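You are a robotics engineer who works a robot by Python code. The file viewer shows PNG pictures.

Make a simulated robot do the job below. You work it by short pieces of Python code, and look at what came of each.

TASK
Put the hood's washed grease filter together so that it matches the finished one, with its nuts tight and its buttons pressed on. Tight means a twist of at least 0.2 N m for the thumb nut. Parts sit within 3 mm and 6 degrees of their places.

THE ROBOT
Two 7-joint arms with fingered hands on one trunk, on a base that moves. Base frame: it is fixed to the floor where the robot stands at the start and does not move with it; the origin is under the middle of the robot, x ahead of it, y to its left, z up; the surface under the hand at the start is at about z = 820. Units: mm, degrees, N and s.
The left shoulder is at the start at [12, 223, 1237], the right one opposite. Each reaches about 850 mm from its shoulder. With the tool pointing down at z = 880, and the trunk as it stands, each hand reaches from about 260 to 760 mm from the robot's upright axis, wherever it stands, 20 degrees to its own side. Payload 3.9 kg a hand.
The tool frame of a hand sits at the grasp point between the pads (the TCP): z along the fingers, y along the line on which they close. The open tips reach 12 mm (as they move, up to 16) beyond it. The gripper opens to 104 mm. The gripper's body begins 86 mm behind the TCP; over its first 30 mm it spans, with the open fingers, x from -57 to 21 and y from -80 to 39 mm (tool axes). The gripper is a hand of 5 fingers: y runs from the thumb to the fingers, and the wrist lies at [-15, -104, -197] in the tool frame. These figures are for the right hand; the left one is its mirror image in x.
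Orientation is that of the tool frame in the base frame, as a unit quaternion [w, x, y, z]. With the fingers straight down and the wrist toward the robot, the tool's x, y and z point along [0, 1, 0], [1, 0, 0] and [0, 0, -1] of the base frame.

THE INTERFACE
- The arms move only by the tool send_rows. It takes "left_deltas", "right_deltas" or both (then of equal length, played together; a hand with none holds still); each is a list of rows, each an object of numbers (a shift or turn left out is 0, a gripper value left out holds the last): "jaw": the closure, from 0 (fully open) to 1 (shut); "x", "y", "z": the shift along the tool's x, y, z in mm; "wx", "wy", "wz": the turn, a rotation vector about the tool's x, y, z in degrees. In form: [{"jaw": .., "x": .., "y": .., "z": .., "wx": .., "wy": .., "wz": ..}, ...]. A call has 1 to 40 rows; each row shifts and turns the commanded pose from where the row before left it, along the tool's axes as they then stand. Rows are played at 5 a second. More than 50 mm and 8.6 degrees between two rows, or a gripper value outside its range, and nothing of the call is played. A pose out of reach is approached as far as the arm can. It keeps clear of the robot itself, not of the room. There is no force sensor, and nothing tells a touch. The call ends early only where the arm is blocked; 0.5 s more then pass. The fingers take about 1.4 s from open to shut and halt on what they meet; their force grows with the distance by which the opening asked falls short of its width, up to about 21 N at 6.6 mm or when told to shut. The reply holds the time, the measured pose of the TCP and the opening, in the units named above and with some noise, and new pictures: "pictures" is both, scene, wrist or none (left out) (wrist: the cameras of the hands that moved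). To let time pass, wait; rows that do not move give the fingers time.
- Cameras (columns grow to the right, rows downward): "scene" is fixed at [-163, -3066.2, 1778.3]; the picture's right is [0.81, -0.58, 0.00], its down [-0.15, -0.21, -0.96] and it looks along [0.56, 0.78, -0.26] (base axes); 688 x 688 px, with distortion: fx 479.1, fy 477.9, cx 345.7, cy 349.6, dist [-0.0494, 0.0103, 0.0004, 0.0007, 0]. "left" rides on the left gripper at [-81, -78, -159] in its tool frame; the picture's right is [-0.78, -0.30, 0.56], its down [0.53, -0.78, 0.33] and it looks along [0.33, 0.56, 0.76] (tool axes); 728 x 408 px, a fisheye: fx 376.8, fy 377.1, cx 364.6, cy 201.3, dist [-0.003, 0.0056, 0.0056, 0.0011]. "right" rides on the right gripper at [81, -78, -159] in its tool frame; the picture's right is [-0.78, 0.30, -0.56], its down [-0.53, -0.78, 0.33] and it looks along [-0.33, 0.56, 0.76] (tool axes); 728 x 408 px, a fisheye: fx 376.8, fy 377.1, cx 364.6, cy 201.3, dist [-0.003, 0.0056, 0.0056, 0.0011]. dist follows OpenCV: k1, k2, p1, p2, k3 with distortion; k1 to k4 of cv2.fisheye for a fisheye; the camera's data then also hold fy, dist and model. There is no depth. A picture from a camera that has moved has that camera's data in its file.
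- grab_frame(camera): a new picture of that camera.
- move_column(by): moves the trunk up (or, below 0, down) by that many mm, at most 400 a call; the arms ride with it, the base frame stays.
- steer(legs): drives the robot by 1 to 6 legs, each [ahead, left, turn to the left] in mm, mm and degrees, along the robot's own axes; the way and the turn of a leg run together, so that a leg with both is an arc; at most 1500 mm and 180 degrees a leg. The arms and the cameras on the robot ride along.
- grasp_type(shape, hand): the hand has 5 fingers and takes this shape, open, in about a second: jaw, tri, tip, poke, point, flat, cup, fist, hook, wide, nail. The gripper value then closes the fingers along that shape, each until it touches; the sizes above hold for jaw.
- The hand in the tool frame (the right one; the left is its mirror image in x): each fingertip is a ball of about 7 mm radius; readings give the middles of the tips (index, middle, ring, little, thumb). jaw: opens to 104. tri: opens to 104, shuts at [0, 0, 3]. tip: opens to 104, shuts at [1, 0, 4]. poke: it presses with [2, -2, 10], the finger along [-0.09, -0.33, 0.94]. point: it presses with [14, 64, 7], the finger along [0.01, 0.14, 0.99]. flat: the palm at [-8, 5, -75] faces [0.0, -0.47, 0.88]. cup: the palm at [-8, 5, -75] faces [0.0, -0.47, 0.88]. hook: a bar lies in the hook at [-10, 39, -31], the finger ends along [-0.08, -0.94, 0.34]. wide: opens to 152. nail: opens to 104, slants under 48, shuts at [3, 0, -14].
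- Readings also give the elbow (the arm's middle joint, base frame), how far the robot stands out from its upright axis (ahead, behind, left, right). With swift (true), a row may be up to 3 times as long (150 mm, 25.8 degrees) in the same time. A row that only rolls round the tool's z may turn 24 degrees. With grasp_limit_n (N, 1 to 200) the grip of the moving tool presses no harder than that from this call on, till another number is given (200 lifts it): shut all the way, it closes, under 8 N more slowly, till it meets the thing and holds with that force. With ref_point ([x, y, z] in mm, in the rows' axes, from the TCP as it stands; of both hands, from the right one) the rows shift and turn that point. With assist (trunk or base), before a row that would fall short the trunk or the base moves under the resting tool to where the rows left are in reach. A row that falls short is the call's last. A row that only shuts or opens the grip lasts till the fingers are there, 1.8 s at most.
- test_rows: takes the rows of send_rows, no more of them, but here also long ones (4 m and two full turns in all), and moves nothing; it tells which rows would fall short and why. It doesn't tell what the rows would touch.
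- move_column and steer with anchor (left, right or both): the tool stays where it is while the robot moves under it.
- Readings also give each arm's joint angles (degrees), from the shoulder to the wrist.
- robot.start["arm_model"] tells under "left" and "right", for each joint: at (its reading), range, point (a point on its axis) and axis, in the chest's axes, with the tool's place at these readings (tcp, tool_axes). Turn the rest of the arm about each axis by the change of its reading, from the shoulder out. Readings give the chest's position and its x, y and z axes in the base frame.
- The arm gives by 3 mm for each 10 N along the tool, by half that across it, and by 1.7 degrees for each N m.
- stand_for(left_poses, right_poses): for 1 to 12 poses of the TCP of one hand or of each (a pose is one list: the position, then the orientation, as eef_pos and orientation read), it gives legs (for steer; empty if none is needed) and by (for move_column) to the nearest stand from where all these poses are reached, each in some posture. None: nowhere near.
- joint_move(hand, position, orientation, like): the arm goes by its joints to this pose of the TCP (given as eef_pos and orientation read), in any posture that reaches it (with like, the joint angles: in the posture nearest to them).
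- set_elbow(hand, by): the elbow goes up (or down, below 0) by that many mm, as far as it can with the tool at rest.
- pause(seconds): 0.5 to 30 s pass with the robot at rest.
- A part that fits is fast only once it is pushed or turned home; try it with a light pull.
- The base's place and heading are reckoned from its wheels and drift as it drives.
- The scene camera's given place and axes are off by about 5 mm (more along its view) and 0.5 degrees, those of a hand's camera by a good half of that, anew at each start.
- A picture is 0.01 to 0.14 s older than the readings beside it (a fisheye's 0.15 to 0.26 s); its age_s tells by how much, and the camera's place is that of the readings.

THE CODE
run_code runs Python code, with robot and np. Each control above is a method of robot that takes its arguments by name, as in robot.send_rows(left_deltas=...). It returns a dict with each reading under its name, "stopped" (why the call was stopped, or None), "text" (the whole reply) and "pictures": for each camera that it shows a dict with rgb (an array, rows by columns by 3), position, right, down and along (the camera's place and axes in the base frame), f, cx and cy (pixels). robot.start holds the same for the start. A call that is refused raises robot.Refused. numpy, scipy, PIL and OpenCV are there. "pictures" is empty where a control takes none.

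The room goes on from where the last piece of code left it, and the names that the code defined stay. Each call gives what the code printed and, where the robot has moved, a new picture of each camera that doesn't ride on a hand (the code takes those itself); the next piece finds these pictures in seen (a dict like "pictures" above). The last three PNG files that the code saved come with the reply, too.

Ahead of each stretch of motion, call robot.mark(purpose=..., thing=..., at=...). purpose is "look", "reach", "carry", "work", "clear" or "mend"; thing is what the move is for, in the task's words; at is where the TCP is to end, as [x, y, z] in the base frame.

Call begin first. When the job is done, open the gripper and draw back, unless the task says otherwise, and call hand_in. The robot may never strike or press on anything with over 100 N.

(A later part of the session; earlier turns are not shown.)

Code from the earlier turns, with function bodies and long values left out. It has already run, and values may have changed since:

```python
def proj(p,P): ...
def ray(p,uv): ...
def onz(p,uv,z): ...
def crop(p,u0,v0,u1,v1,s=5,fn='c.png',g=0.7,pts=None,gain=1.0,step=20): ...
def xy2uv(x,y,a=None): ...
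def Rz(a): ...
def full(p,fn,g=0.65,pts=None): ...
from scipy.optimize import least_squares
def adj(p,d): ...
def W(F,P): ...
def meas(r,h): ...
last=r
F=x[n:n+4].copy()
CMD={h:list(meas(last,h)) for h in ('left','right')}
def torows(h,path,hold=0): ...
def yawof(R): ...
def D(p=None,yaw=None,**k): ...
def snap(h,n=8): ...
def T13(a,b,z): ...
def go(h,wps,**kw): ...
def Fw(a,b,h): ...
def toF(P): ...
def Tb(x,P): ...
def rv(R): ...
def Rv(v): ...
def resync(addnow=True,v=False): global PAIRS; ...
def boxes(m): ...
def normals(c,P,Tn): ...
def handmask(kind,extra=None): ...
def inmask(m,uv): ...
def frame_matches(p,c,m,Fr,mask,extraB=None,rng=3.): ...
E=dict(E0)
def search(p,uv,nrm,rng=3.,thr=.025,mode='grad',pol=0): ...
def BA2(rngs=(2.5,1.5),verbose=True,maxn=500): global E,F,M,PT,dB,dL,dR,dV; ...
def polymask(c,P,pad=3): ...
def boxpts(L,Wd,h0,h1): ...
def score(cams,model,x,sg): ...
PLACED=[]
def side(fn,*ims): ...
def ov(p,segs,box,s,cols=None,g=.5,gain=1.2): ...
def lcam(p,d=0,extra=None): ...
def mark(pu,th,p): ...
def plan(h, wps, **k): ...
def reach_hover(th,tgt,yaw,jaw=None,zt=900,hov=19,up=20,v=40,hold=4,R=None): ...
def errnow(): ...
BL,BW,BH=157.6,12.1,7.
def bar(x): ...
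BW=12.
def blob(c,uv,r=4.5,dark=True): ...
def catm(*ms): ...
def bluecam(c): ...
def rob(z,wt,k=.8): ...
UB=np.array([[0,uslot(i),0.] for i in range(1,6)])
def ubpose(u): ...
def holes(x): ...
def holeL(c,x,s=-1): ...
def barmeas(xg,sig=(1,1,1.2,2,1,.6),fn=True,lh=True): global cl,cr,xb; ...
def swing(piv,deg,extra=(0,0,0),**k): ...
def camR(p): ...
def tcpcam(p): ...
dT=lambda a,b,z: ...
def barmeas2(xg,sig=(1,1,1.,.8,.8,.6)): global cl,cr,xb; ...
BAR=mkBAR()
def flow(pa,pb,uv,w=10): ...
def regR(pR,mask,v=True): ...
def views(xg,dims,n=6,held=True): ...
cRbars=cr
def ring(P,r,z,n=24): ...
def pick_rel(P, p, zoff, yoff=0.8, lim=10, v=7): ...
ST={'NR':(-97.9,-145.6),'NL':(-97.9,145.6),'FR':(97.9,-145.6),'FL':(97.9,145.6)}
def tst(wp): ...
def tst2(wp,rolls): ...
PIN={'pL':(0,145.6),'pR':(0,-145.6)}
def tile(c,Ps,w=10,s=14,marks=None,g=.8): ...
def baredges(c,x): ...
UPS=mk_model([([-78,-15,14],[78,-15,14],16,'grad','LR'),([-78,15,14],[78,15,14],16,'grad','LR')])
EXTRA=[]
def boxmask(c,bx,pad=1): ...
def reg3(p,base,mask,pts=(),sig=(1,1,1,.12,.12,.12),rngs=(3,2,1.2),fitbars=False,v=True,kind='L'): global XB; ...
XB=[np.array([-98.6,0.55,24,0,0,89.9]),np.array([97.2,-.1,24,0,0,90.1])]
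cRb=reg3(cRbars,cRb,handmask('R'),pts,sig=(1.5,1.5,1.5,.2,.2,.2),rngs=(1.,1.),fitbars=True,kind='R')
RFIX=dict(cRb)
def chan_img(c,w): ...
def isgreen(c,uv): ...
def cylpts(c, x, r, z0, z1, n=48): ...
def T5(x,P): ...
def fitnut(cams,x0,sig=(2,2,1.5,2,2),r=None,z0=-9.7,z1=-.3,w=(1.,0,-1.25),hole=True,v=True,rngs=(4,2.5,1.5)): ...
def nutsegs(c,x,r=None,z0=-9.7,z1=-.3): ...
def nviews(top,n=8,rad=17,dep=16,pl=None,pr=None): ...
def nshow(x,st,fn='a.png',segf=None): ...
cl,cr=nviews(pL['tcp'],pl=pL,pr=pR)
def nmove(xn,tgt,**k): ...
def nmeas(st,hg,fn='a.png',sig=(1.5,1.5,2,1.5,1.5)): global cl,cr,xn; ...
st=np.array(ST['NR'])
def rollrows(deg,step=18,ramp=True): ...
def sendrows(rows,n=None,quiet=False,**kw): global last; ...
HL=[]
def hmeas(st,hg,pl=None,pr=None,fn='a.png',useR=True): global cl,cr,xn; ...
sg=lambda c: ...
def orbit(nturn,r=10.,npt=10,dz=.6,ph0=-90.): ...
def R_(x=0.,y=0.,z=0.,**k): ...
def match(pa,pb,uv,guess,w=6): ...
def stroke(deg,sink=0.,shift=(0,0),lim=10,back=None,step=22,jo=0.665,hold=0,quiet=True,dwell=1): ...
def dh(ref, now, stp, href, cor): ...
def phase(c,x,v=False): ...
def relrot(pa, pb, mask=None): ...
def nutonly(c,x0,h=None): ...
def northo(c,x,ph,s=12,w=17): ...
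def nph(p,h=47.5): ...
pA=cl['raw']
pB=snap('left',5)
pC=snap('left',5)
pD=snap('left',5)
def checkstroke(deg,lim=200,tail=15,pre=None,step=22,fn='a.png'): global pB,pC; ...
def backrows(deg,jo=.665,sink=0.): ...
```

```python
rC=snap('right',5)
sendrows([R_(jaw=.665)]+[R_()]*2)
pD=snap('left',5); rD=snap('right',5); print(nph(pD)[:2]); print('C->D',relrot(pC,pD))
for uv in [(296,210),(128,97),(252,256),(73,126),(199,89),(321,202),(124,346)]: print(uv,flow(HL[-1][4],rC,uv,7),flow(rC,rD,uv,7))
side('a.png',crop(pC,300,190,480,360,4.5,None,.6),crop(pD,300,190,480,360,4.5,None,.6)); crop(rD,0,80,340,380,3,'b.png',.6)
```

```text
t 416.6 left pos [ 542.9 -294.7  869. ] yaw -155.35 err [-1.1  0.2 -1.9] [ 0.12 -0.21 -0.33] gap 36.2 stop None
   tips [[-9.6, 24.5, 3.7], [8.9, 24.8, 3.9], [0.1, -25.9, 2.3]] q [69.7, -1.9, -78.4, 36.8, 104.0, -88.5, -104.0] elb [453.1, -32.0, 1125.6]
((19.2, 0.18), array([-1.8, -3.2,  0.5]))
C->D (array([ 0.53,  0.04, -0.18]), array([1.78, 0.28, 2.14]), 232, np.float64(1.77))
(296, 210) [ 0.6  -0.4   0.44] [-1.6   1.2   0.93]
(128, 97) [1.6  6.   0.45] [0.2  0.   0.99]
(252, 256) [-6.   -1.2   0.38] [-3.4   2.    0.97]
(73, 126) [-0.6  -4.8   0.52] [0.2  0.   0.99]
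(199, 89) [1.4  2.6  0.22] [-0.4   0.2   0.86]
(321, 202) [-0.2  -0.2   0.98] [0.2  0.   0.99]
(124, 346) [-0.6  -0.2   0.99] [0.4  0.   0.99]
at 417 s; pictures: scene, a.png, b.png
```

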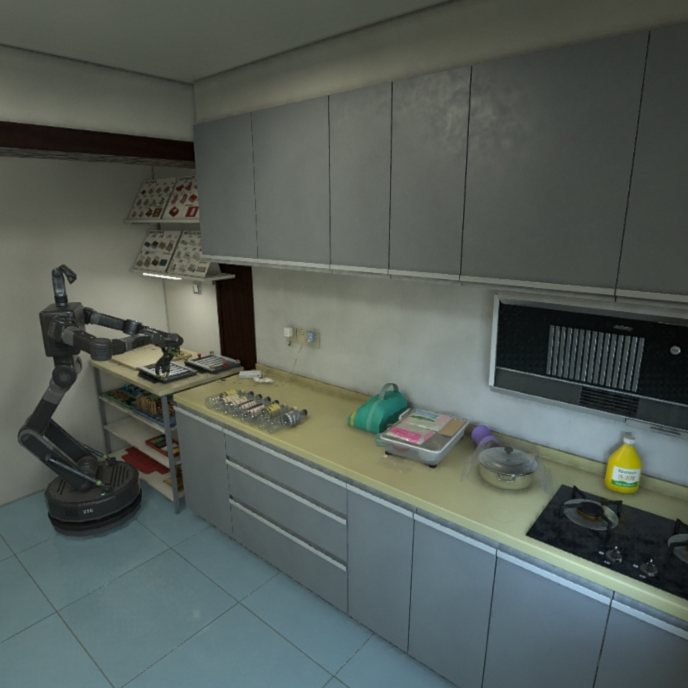

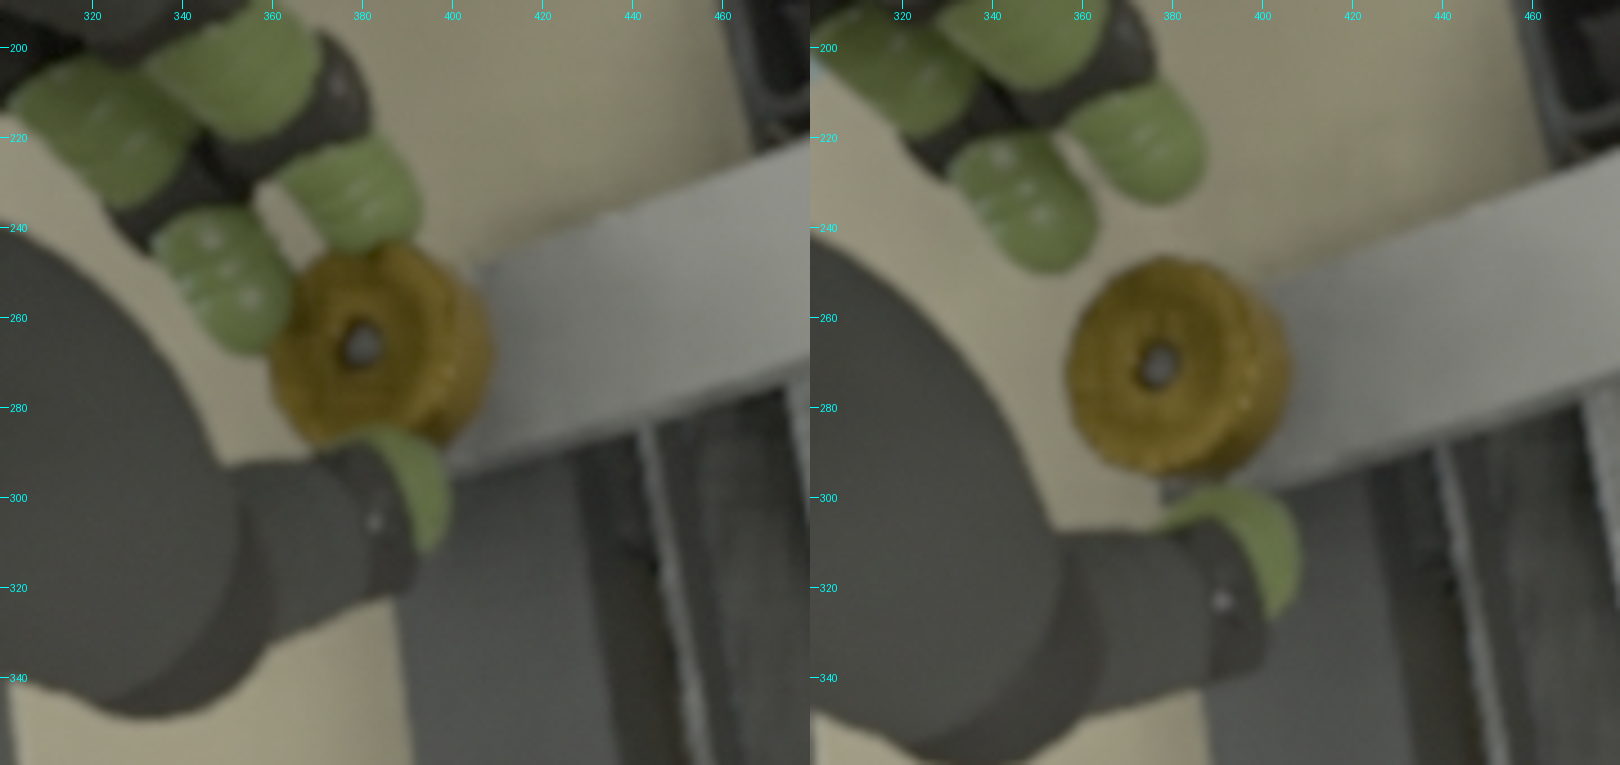

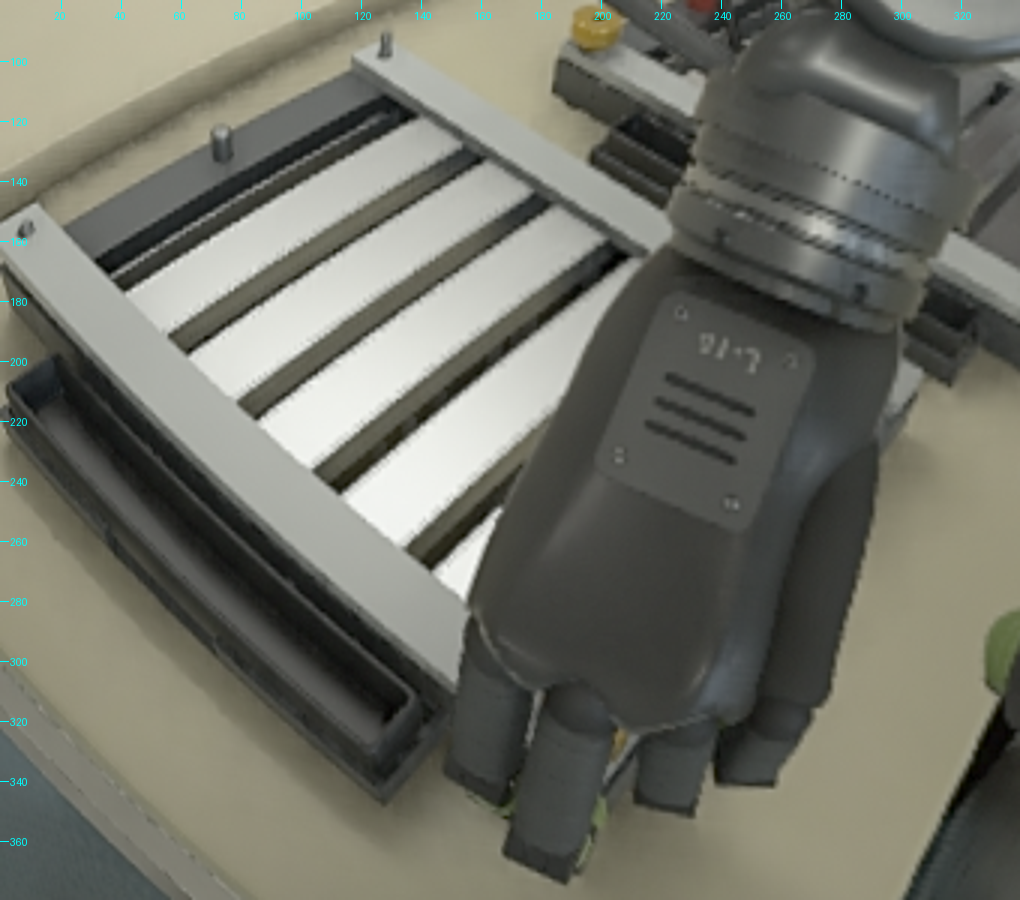

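```python
side('a.png',crop(cRbars,0,135,70,215,9,None,.7),crop(rD,0,135,70,215,9,None,.7),crop(HL[-1][4],0,135,70,215,9,None,.7))
hr=handmask('R',[[(145,275),(210,170),(225,80),(330,80),(330,200),(280,345),(190,385),(145,345)]])
c=reg3(rD,RFIX,hr|polymask(RFIX,Tb(XB[0],boxpts(BL,BW+3,0,22))),sig=(1.5,1.5,1.5,.15,.15,.15),rngs=(3,2,1.2),kind='R'); c['omask']=hr
best=[]
for tilt in np.arange(0,3.1,.25):
    x=np.r_[XB[0][0],XB[0][1],24+102.8*np.tan(np.radians(tilt)),rv(Rv([tilt,0,0])@Rz(XB[0][5]))]; best.append((score([c],BAR,x,1.),tilt,x))
print([(round(b[0],2),b[1]) for b in best]); x=max(best,key=lambda b:b[0])[2]; print(holes(x))
ov(c,bar(x),(0,130,170,330),5,g=.7,gain=1).save('b.png')
```

```text
reg3 R [ 2.05  1.23  0.81  0.   -0.11  0.05] (373, np.float64(0.12), [])
[(np.float64(4.07), np.float64(0.0)), (np.float64(4.55), np.float64(0.25)), (np.float64(5.13), np.float64(0.5)), (np.float64(5.25), np.float64(0.75)), (np.float64(5.24), np.float64(1.0)), (np.float64(5.24), np.float64(1.25)), (np.float64(5.51), np.float64(1.5)), (np.float64(5.56), np.float64(1.75)), (np.float64(5.55), np.float64(2.0)), (np.float64(5.54), np.float64(2.25)), (np.float64(5.24), np.float64(2.5)), (np.float64(5.01), np.float64(2.75)), (np.float64(4.89), np.float64(3.0))]
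[array([ -99.05, -145.19,   22.69]), array([-98.45, 145.88,  31.59])]
at 417 s; pictures: a.png, b.png
```

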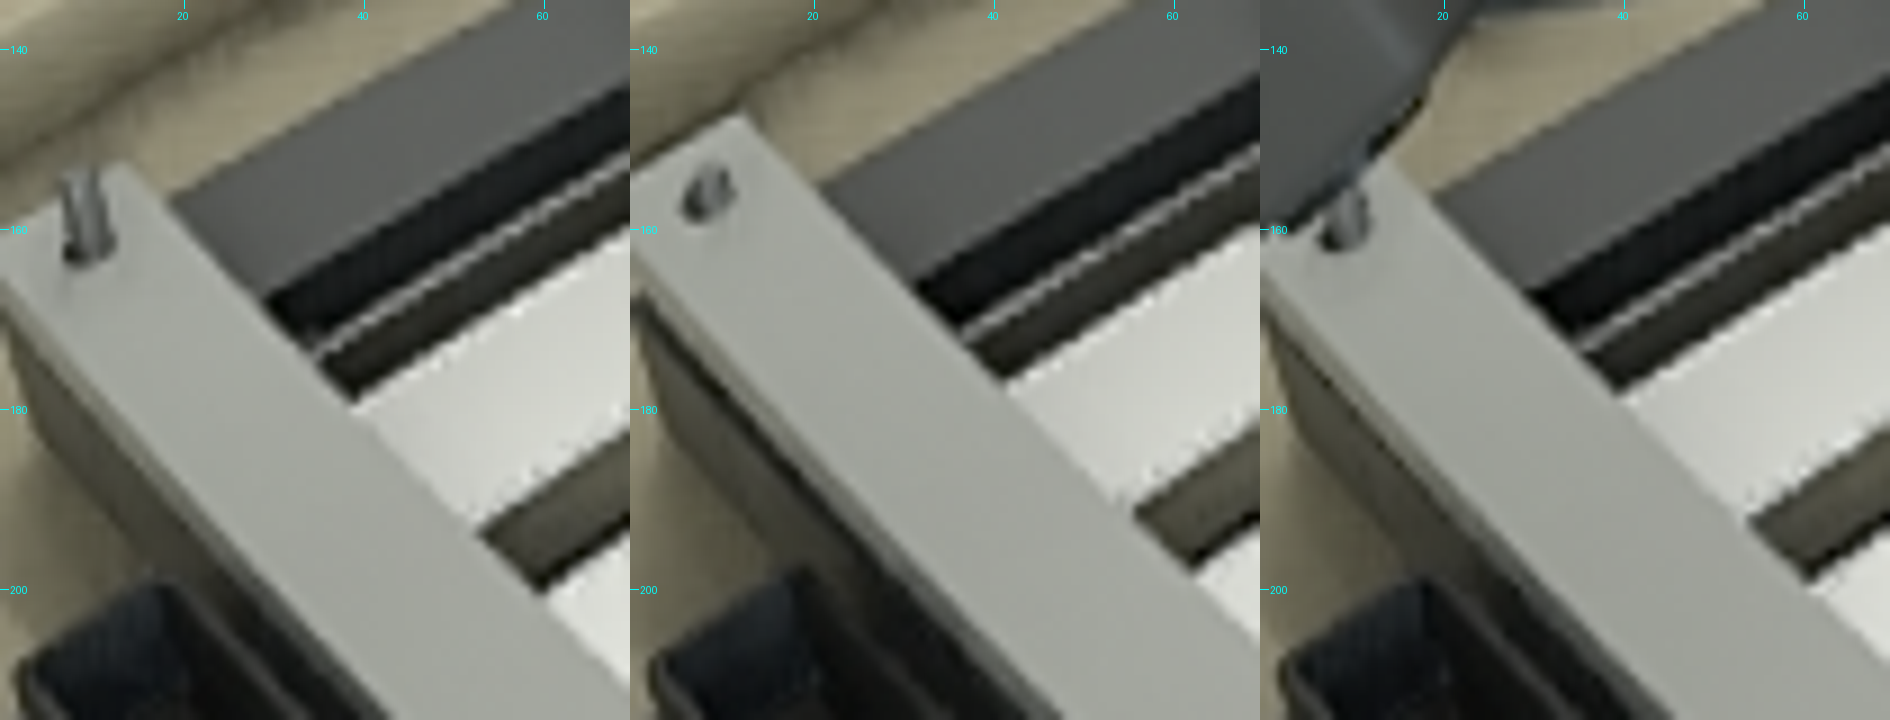

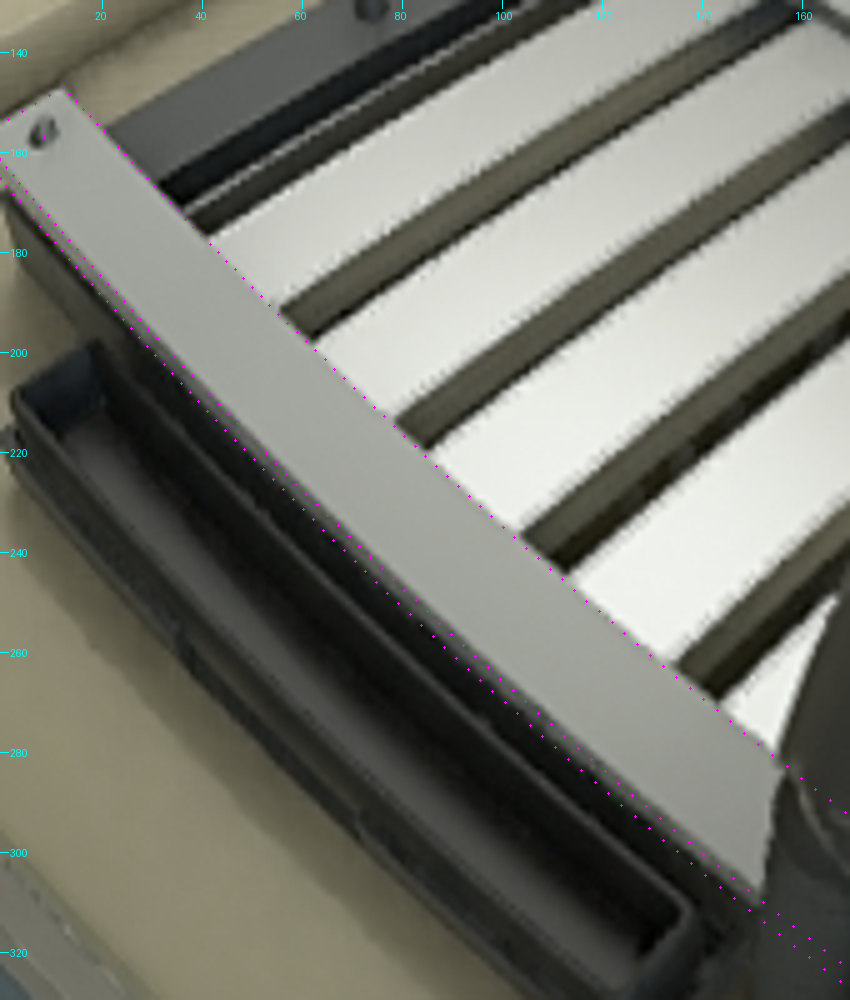

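```python
def lift_at(ref,now,uvs,ctl):
    return [flow(ref,now,u,w) for u,w in uvs],[flow(ref,now,u,7) for u in ctl]
mark('mend','thumb nut',Fw(*st,48))
for i in range(3):
    sendrows(([R_(-.5,-1.2)] if i==0 else [])+[dict(jaw=1.0)]+rollrows(-145,22)+[R_(),R_(jaw=.665),R_()]+rollrows(145,23.5)+[R_()]*(2 if i==2 else 0),grasp_limit_n=200 if i==0 else 10,quiet=True)
    r_=snap('right',4); print(last['t'],errnow().round(1),blob(r_,(8.5,157+2*i),4).round(2))
rE=snap('right',6); pL=snap('left',4); print(nph(pL)[:2])
side('a.png',crop(cRbars,0,135,70,215,9,None,.7),crop(rE,0,135,70,215,9,None,.7))
```

```text
423.2 [-1.6  0.2 -1.2] [  9.32 155.27]
429.2 [-2.9  0.7 -1.8] [  9.19 156.68]
435.5 [-2.1  0.8 -0.9] [  9.76 158.32]
((12.9, 0.1), array([-0.7, -2. ,  0.5]))
at 436 s; pictures: scene, a.png
```

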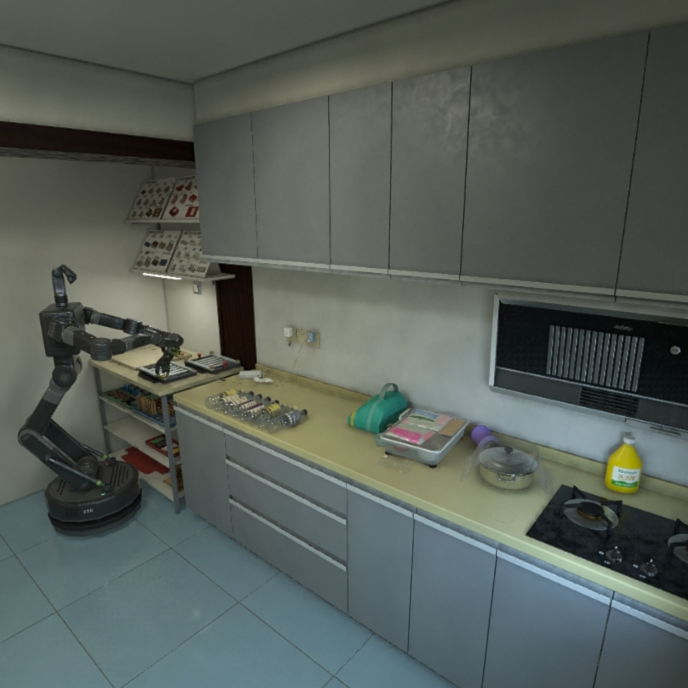

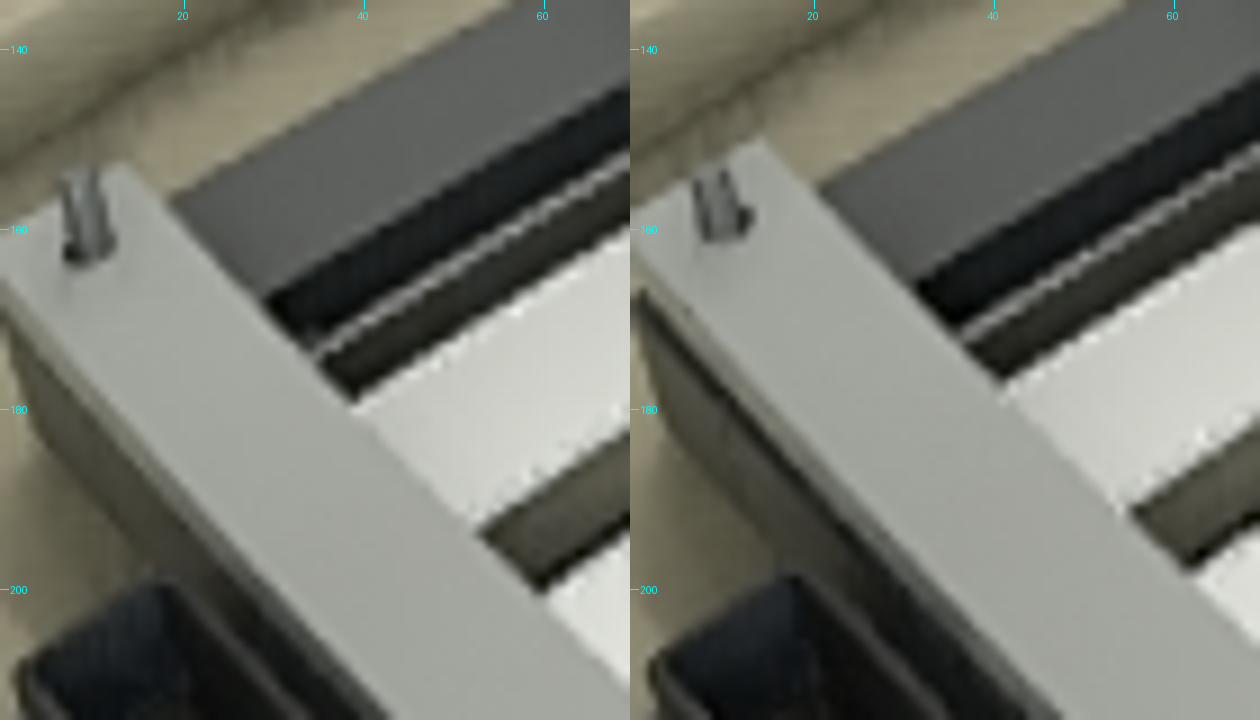

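```python
sendrows([dict(jaw=1.0)]+rollrows(-145,22)+[R_(),R_(jaw=.665),R_()]+rollrows(145,23.5)+[R_()]*2,grasp_limit_n=10)
rF=snap('right',8)
side('a.png',*[crop(p,0,140,40,185,13,None,.8) for p in(cRbars,rE,rF)])
print(flow(cRbars,rF,(73,126),7),flow(cRbars,rF,(8,208),6) if False else '',flow(cRbars,rF,(128,97),7))
```

```text
t 441.9 left pos [ 543.9 -293.2  868.6] yaw -155.35 err [-1.   0.7 -2.3] [ 0.31  0.08 -0.33] gap 34.4 stop None
   tips [[-8.3, 24.2, 3.5], [9.4, 25.6, 4.0], [0.4, -25.4, 3.0]] q [71.8, -1.9, -84.6, 36.1, 110.3, -87.0, -104.9] elb [457.3, -35.3, 1135.6]
[-0.2  -0.6   0.99]  [-0.8  -0.8   0.97]
at 442 s; pictures: scene, a.png
```

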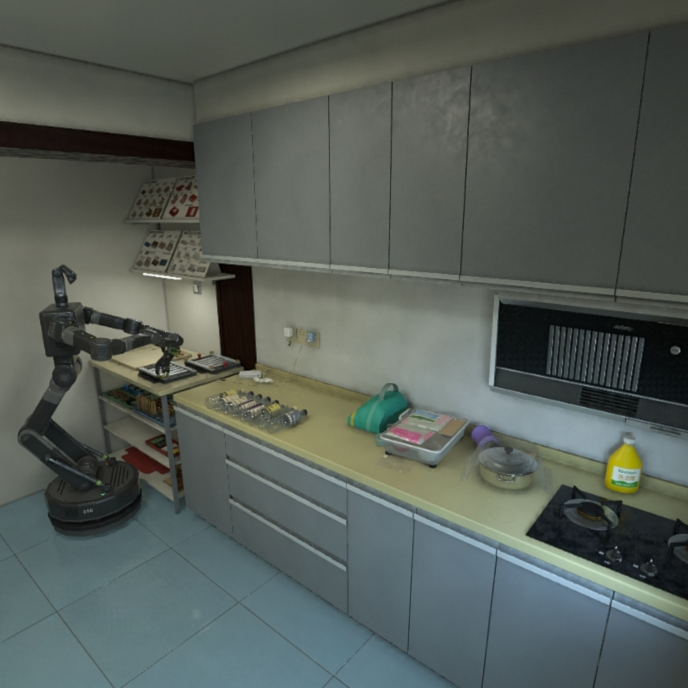

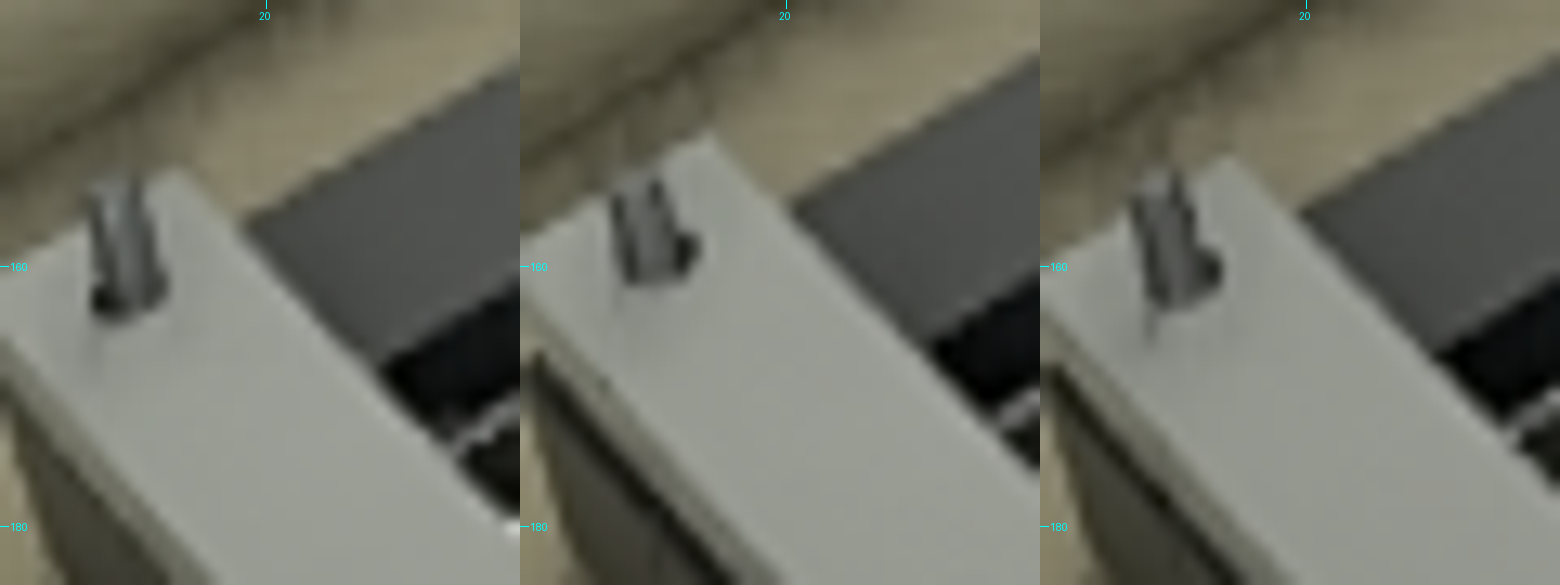

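```python
resync()
EXTRA.append([[-112,-160,32],[-84,-131,49]])
mark('clear','thumb nut',CMD['left'][0]+[0,0,25])
PT['nutC']=T13(792,-20.3,840); PT['nutA']=T13(792,19.6,840); PT['nutB']=T13(844.5,19.8,840)
reach_hover('thumb nut',PT['nutC'],13,jaw=0.63,zt=915,hov=21,up=22,hold=4)
resync()
pL=snap('left',6); pNC=pL; full(pL,'a.png',pts=[PT['nutC'],PT['nutA'],PT['nutB']])
pR=snap('right',8); rClear=pR; crop(pR,0,80,340,380,3,'b.png',.6)
```

```text
t 449.0 left pos [777.3 160.9 860.7] yaw 12.59 err [ 1.9 -1.5 -0.3] [ 0.16  0.02 -0.41] gap 37.6 stop None
   tips [[-9.5, 25.8, 3.9], [9.1, 25.3, 4.3], [0.1, -26.6, 3.3]] q [67.8, 56.7, -87.1, 71.4, 48.5, -48.1, 62.8] elb [419.5, 284.3, 1162.2]
at 449 s; pictures: scene, a.png, b.png
```

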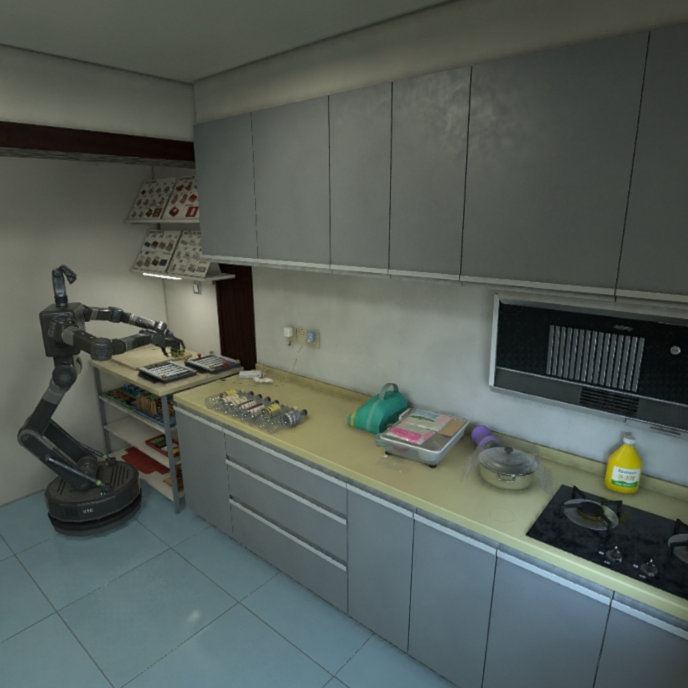

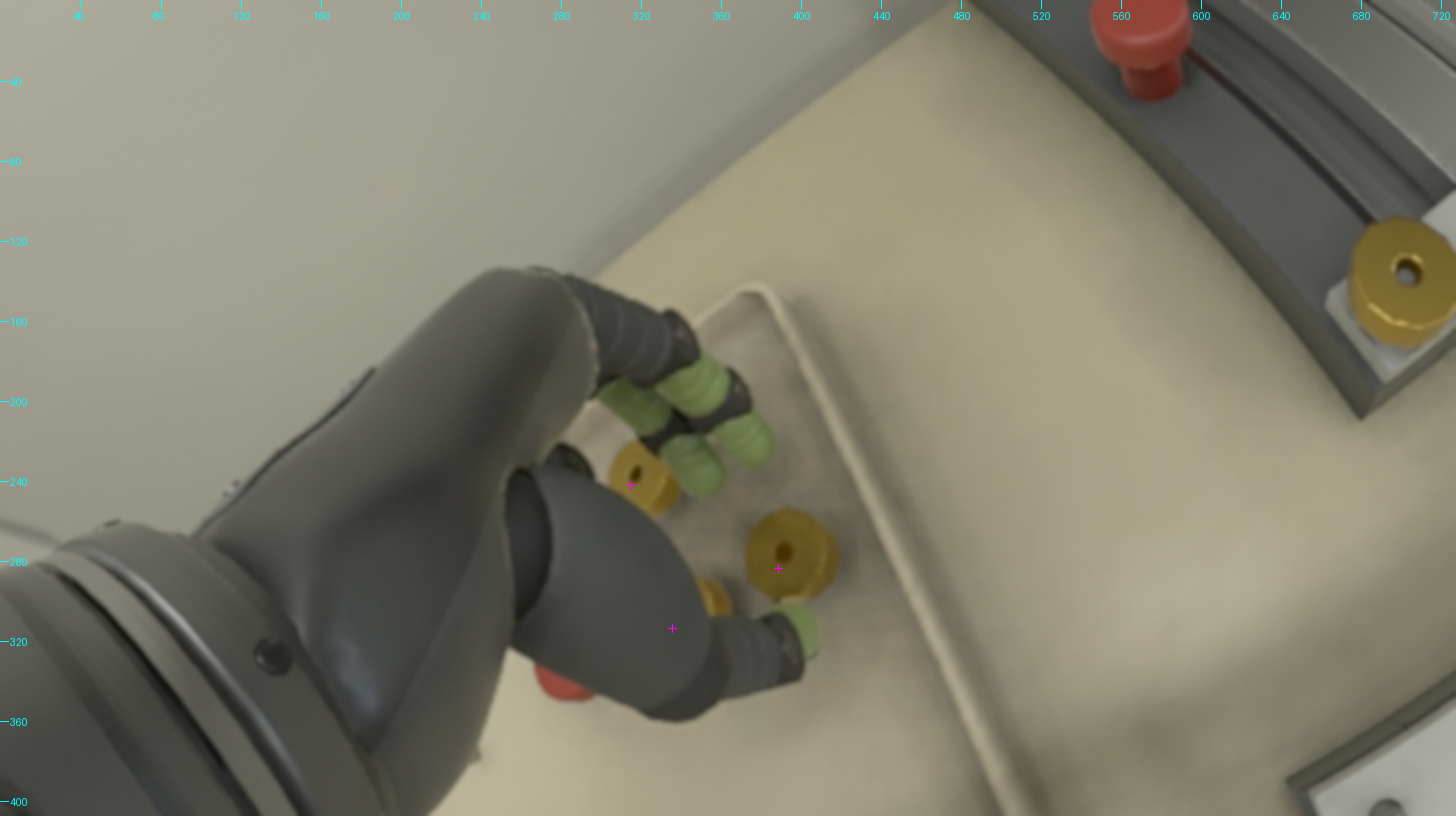

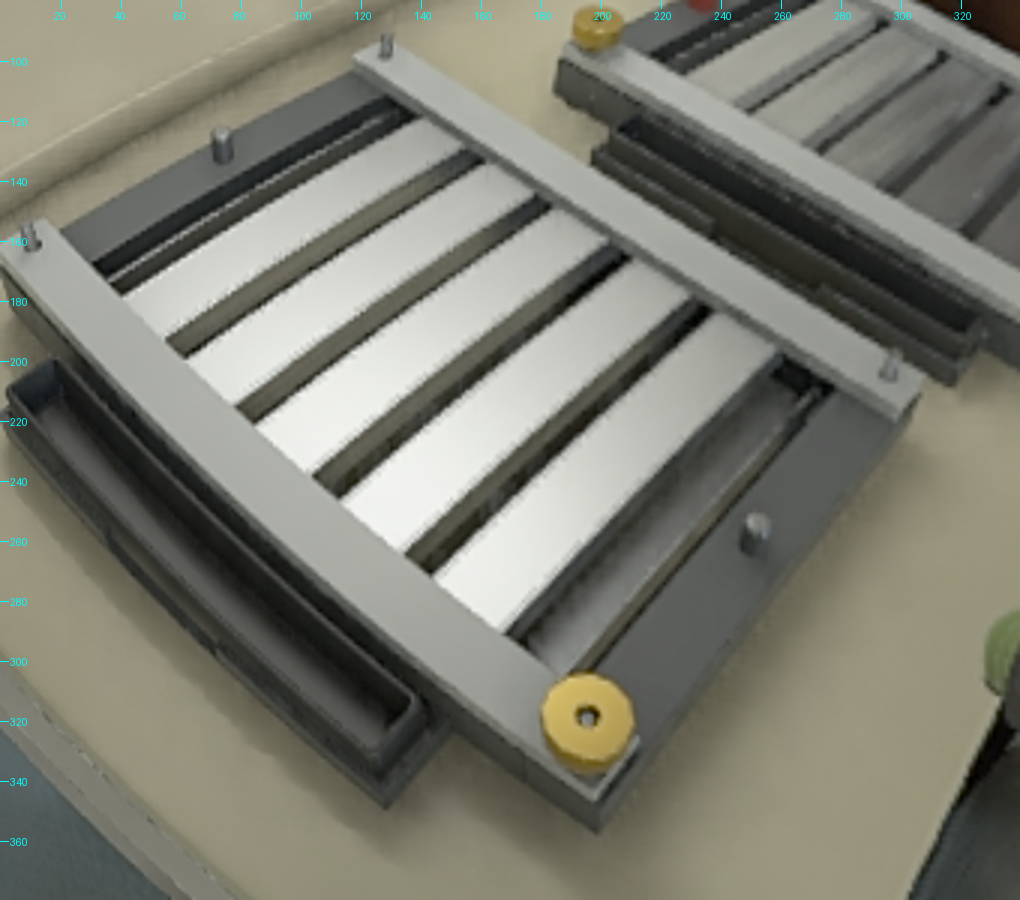

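```python
BGUV=[(199,89),(236,70),(265,59),(386,153),(368,184),(321,202),(200,133),(188,108),(400,131),(310,100),(350,125),(670,165),(645,165),(182,52),(30,330),(120,390)]
def bgcam(pr):
    ob=[]
    for uv in BGUV[:14]:
        f_=flow(cRb,pr,uv,8)
        if f_[2]>.93: ob.append((onz(cRb,uv,855) if uv[0]<500 else cRb['position']+ray(cRb,uv)*1000,np.array(uv)+f_[:2]))
    P=np.array([o[0] for o in ob]); q=np.array([o[1] for o in ob])
    z=least_squares(lambda z:np.r_[(proj(adj(cRb,z),P)-q).ravel()/.15,z/[1,1,1,.1,.1,.1]],np.zeros(6),loss='soft_l1').x
    c={k:v for k,v in adj(cRb,z).items() if not k.startswith('_')}; c['rgb']=pr['rgb']; return c,z.round(2),len(ob)
def updateF(pr,mask=None,fitbars=False,v=True,span=3):
    global RFIX
    c,z,n=bgcam(pr); mask=handmask('R') if mask is None else mask; B=boxes(E); F0=F.copy()
    for bx in EXTRA: mask=mask|boxmask(c,bx,2)
    def setF(d): F[:]=F0; P=Fw(d[0],d[1],0); F[0],F[1],F[3]=P[0],P[1],F0[3]+d[2]
    d=np.zeros(3)
    for rng in (span,2,1.2):
        setF(d); I,fr,q,nr,wt=frame_matches(c,c,E,F,mask,PLACED,rng); P=[B[I,0]+fr*(B[I,1]-B[I,0])]; Q=[q];N=[nr];Wt=[wt]
        for i in range(5):
            xu=ubpose(UB[i]); Pw=Tb(xu,UPS[0]); uv,nr,ln=normals(c,Pw,UPS[1]@(Rz(F[3])@Rv(xu[3:])).T); ok=~inmask(mask,uv)
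            if ok.any(): o,w=search(c,uv[ok],nr[ok],rng); P.append(np.array([toF(p) for p in Pw[ok]])); Q.append(uv[ok]+nr[ok]*o[:,None]); N.append(nr[ok]); Wt.append(w*.5)
        P,Q,N,Wt=map(np.concatenate,(P,Q,N,Wt))
        def res(d): setF(d); return np.r_[rob(((proj(c,W(F,P))-Q)*N).sum(1),Wt),d/[5,5,2]]
        d=least_squares(res,d).x
    setF(d)
    if v: print('cam',z,n,'dF',d.round(2),'F',F.round(2))
    c2=reg3(pr,c,mask,sig=(.4,.4,.4,.04,.04,.04),rngs=(2,1.2) if fitbars else (1.2,),fitbars=fitbars,kind='R',v=v); RFIX=dict(c2); return c2
XB[0]=np.array([-97.3,0,24,0,0,90.]); 
c=updateF(rClear,fitbars=True)
Ps=[Fw(*ST[k],43.5) for k in('NL','FL','NR','FR')]+[Fw(*PIN[k],35.7) for k in PIN]
side('a.png',*tile(c,Ps,12,11,marks=bar(XB[0])[:1]+bar(XB[1])[:1]))
def traynut(p,P0,z=840.):
    c=lcam(p); x=fitnut([c],np.r_[toF(np.r_[P0[:2],z]),0,0],sig=(4,4,.01,.01,.01),rngs=(9,5,2.5,1.5)); P=W(F,x[:3]); t_,Rt_=tcpcam(p)
    print(xy2uv(*P[:2],13.3).round(1),'in tool',(Rt_.T@(P-t_)).round(1)); ov(c,nutsegs(c,x),(340,210,460,330),6,g=.7,gain=1).save('b.png'); return P
P=traynut(pNC,onz(lcam(pNC),(392,276),840))
```

```text
cam [ 0.02  0.31  0.88 -0.   -0.    0.05] 14 dF [ 0.19  0.23 -0.17] F [ 611.52 -130.5   821.79   12.05]
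reg3 R [-0.04 -0.04  0.15 -0.   -0.   -0.   -0.7   0.4  -0.06 -0.22 -0.34 -0.42  0.1   0.13] (860, np.float64(0.17), [])
[array([-98.  ,   0.4 ,  23.94,   0.  ,   0.  ,  89.78]), array([97.19, -0.79, 24.31,  0.  ,  0.  , 90.35])]
nut [222.88 250.36  18.21   0.    -0.  ] sd [0.12 0.13 0.01 0.01 0.01] [('L', 48, -0.07, 0.19)] [[-0.2, 0.1]]
[793.4 -22.2] in tool [ 0.4 -1.1 21. ]
at 449 s; pictures: a.png, b.png
```

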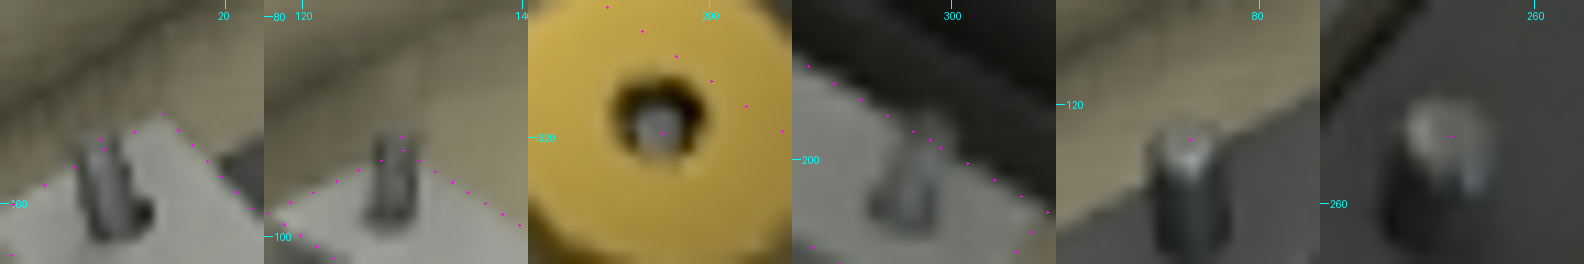

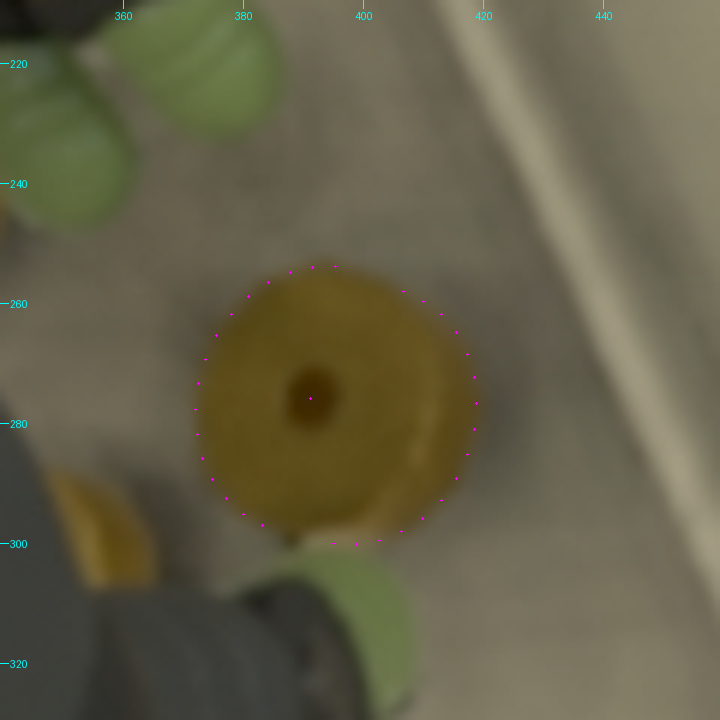

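```python
pick_rel(P,pNC,1.0,yoff=-1.0)
def carrywp(hv,yw,zt=912,v=38,up=30):
    p0,R0_=CMD['left']; y0=yawof(R0_); d=hv-p0; d[2]=0; u=d/np.linalg.norm(d)
    return [dict(p=p0+[0,0,8],v=6),dict(p=p0+[0,0,up],v=18),D(np.r_[(p0+u*15)[:2],zt],y0+(yw-y0)*.05,v=28),D(np.r_[(hv-u*25)[:2],zt],yw-(yw-y0)*.05,v=v),D(hv,yw,v=14)]
def tst3(wp,dz,deg,reps=2):
    rows=torows('left',plan('left',wp)); rows+=[dict(z=float(dz))]
    k=40-len(rows); m=max(1,k//(2*reps)); 
    for i in range(reps): rows+=[dict(wz=deg/m)]*m+[dict(wz=-deg/m)]*m
    return len(rows),robot.test_rows(left_deltas=rows[:40])['text'].split('\n')[0][:190]
for yw,deg in ((45,225),(45,200),(30,200),(15,190)):
    print(yw,deg,tst3(carrywp(Fw(*ST['NL'],76),yw),27,deg,1))
```

```text
t 450.2 left pos [777.8 162.5 841.6] yaw 12.59 err [ 2.5 -0.2  0.7] [ 0.16  0.01 -0.4 ] gap 37.6 stop None
   tips [[-9.5, 25.8, 3.9], [9.1, 25.3, 4.3], [0.1, -26.6, 3.3]] q [66.3, 55.1, -88.8, 68.5, 47.7, -45.1, 64.1] elb [419.1, 279.6, 1156.0]
t 451.8 left pos [777.6 162.5 841.4] yaw 12.59 err [ 2.3 -0.2  0.5] [ 0.16  0.01 -0.4 ] gap 20.0 stop None
   tips [[-9.1, 15.5, 4.3], [9.2, 17.2, 3.8], [-0.2, -18.5, 2.8]] q [66.3, 55.1, -88.7, 68.5, 47.7, -45.1, 64.2] elb [419.1, 279.6, 1156.0]
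45 225 (39, 'every row is in reach')
45 200 (39, 'every row is in reach')
30 200 (39, 'every row is in reach')
15 190 (39, 'every row is in reach')
at 452 s; pictures: scene
```

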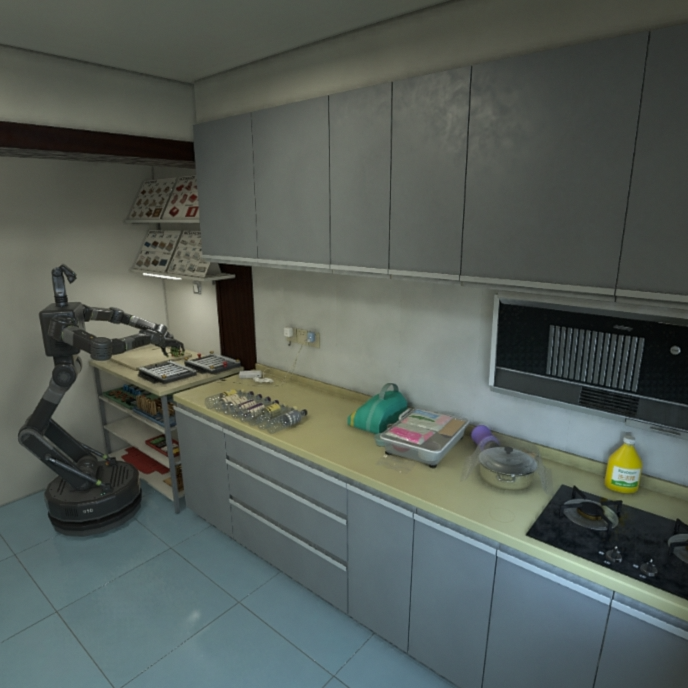

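```python
st=np.array(ST['NL']); hv=Fw(*st,77)
mark('carry','thumb nut',Fw(*st,51))
go('left',carrywp(hv,25),hold=5); resync()
pL=snap('left',8); pR=snap('right',8)
full(pL,'b.png'); crop(pR,0,80,140,220,6,'c.png',.7)
cl,cr=nviews(pL['tcp'],pl=pL,pr=pR)
xn=fitnut([cl],np.r_[toF(cl['tcp']+cl['Rt']@[-1,-1.3,-.7]),0,0],sig=(2,2,.7,1.5,1.5)); print('tcp',toF(cl['tcp']).round(2),'in tool',cl['Rt'].T@(W(F,xn[:3])-cl['tcp']))
nshow(xn,st)
```

```text
t 456.5 left pos [486.5  -7.6 898.4] yaw 24.40 err [ 1.1  0.9 -0.4] [-0.07  0.32 -0.6 ] gap 20.0 stop None
   tips [[-8.8, 14.6, 4.2], [7.9, 17.5, 4.3], [-0.2, -18.5, 2.8]] q [62.6, 50.6, -92.4, 133.9, 30.3, -106.5, 122.4] elb [424.9, 259.4, 1131.4]
reg3 L [-0.84  0.16  0.35  0.11  0.07 -0.07] (466, np.float64(0.26), [])
reg3 R [ 0.47  0.48 -0.27  0.   -0.01  0.02] (856, np.float64(0.17), [])
nut [-97.22 145.88  76.51  -0.14   0.03] sd [0.3  0.36 0.6  1.26 1.34] [('L', 35, 0.19, 0.26)] [[-0.2, -0.1]]
tcp [-96.43 145.1   76.17] in tool [ 0.92970248 -0.60576828 -0.33771077]
at 457 s; pictures: scene, b.png, c.png, a.png
```

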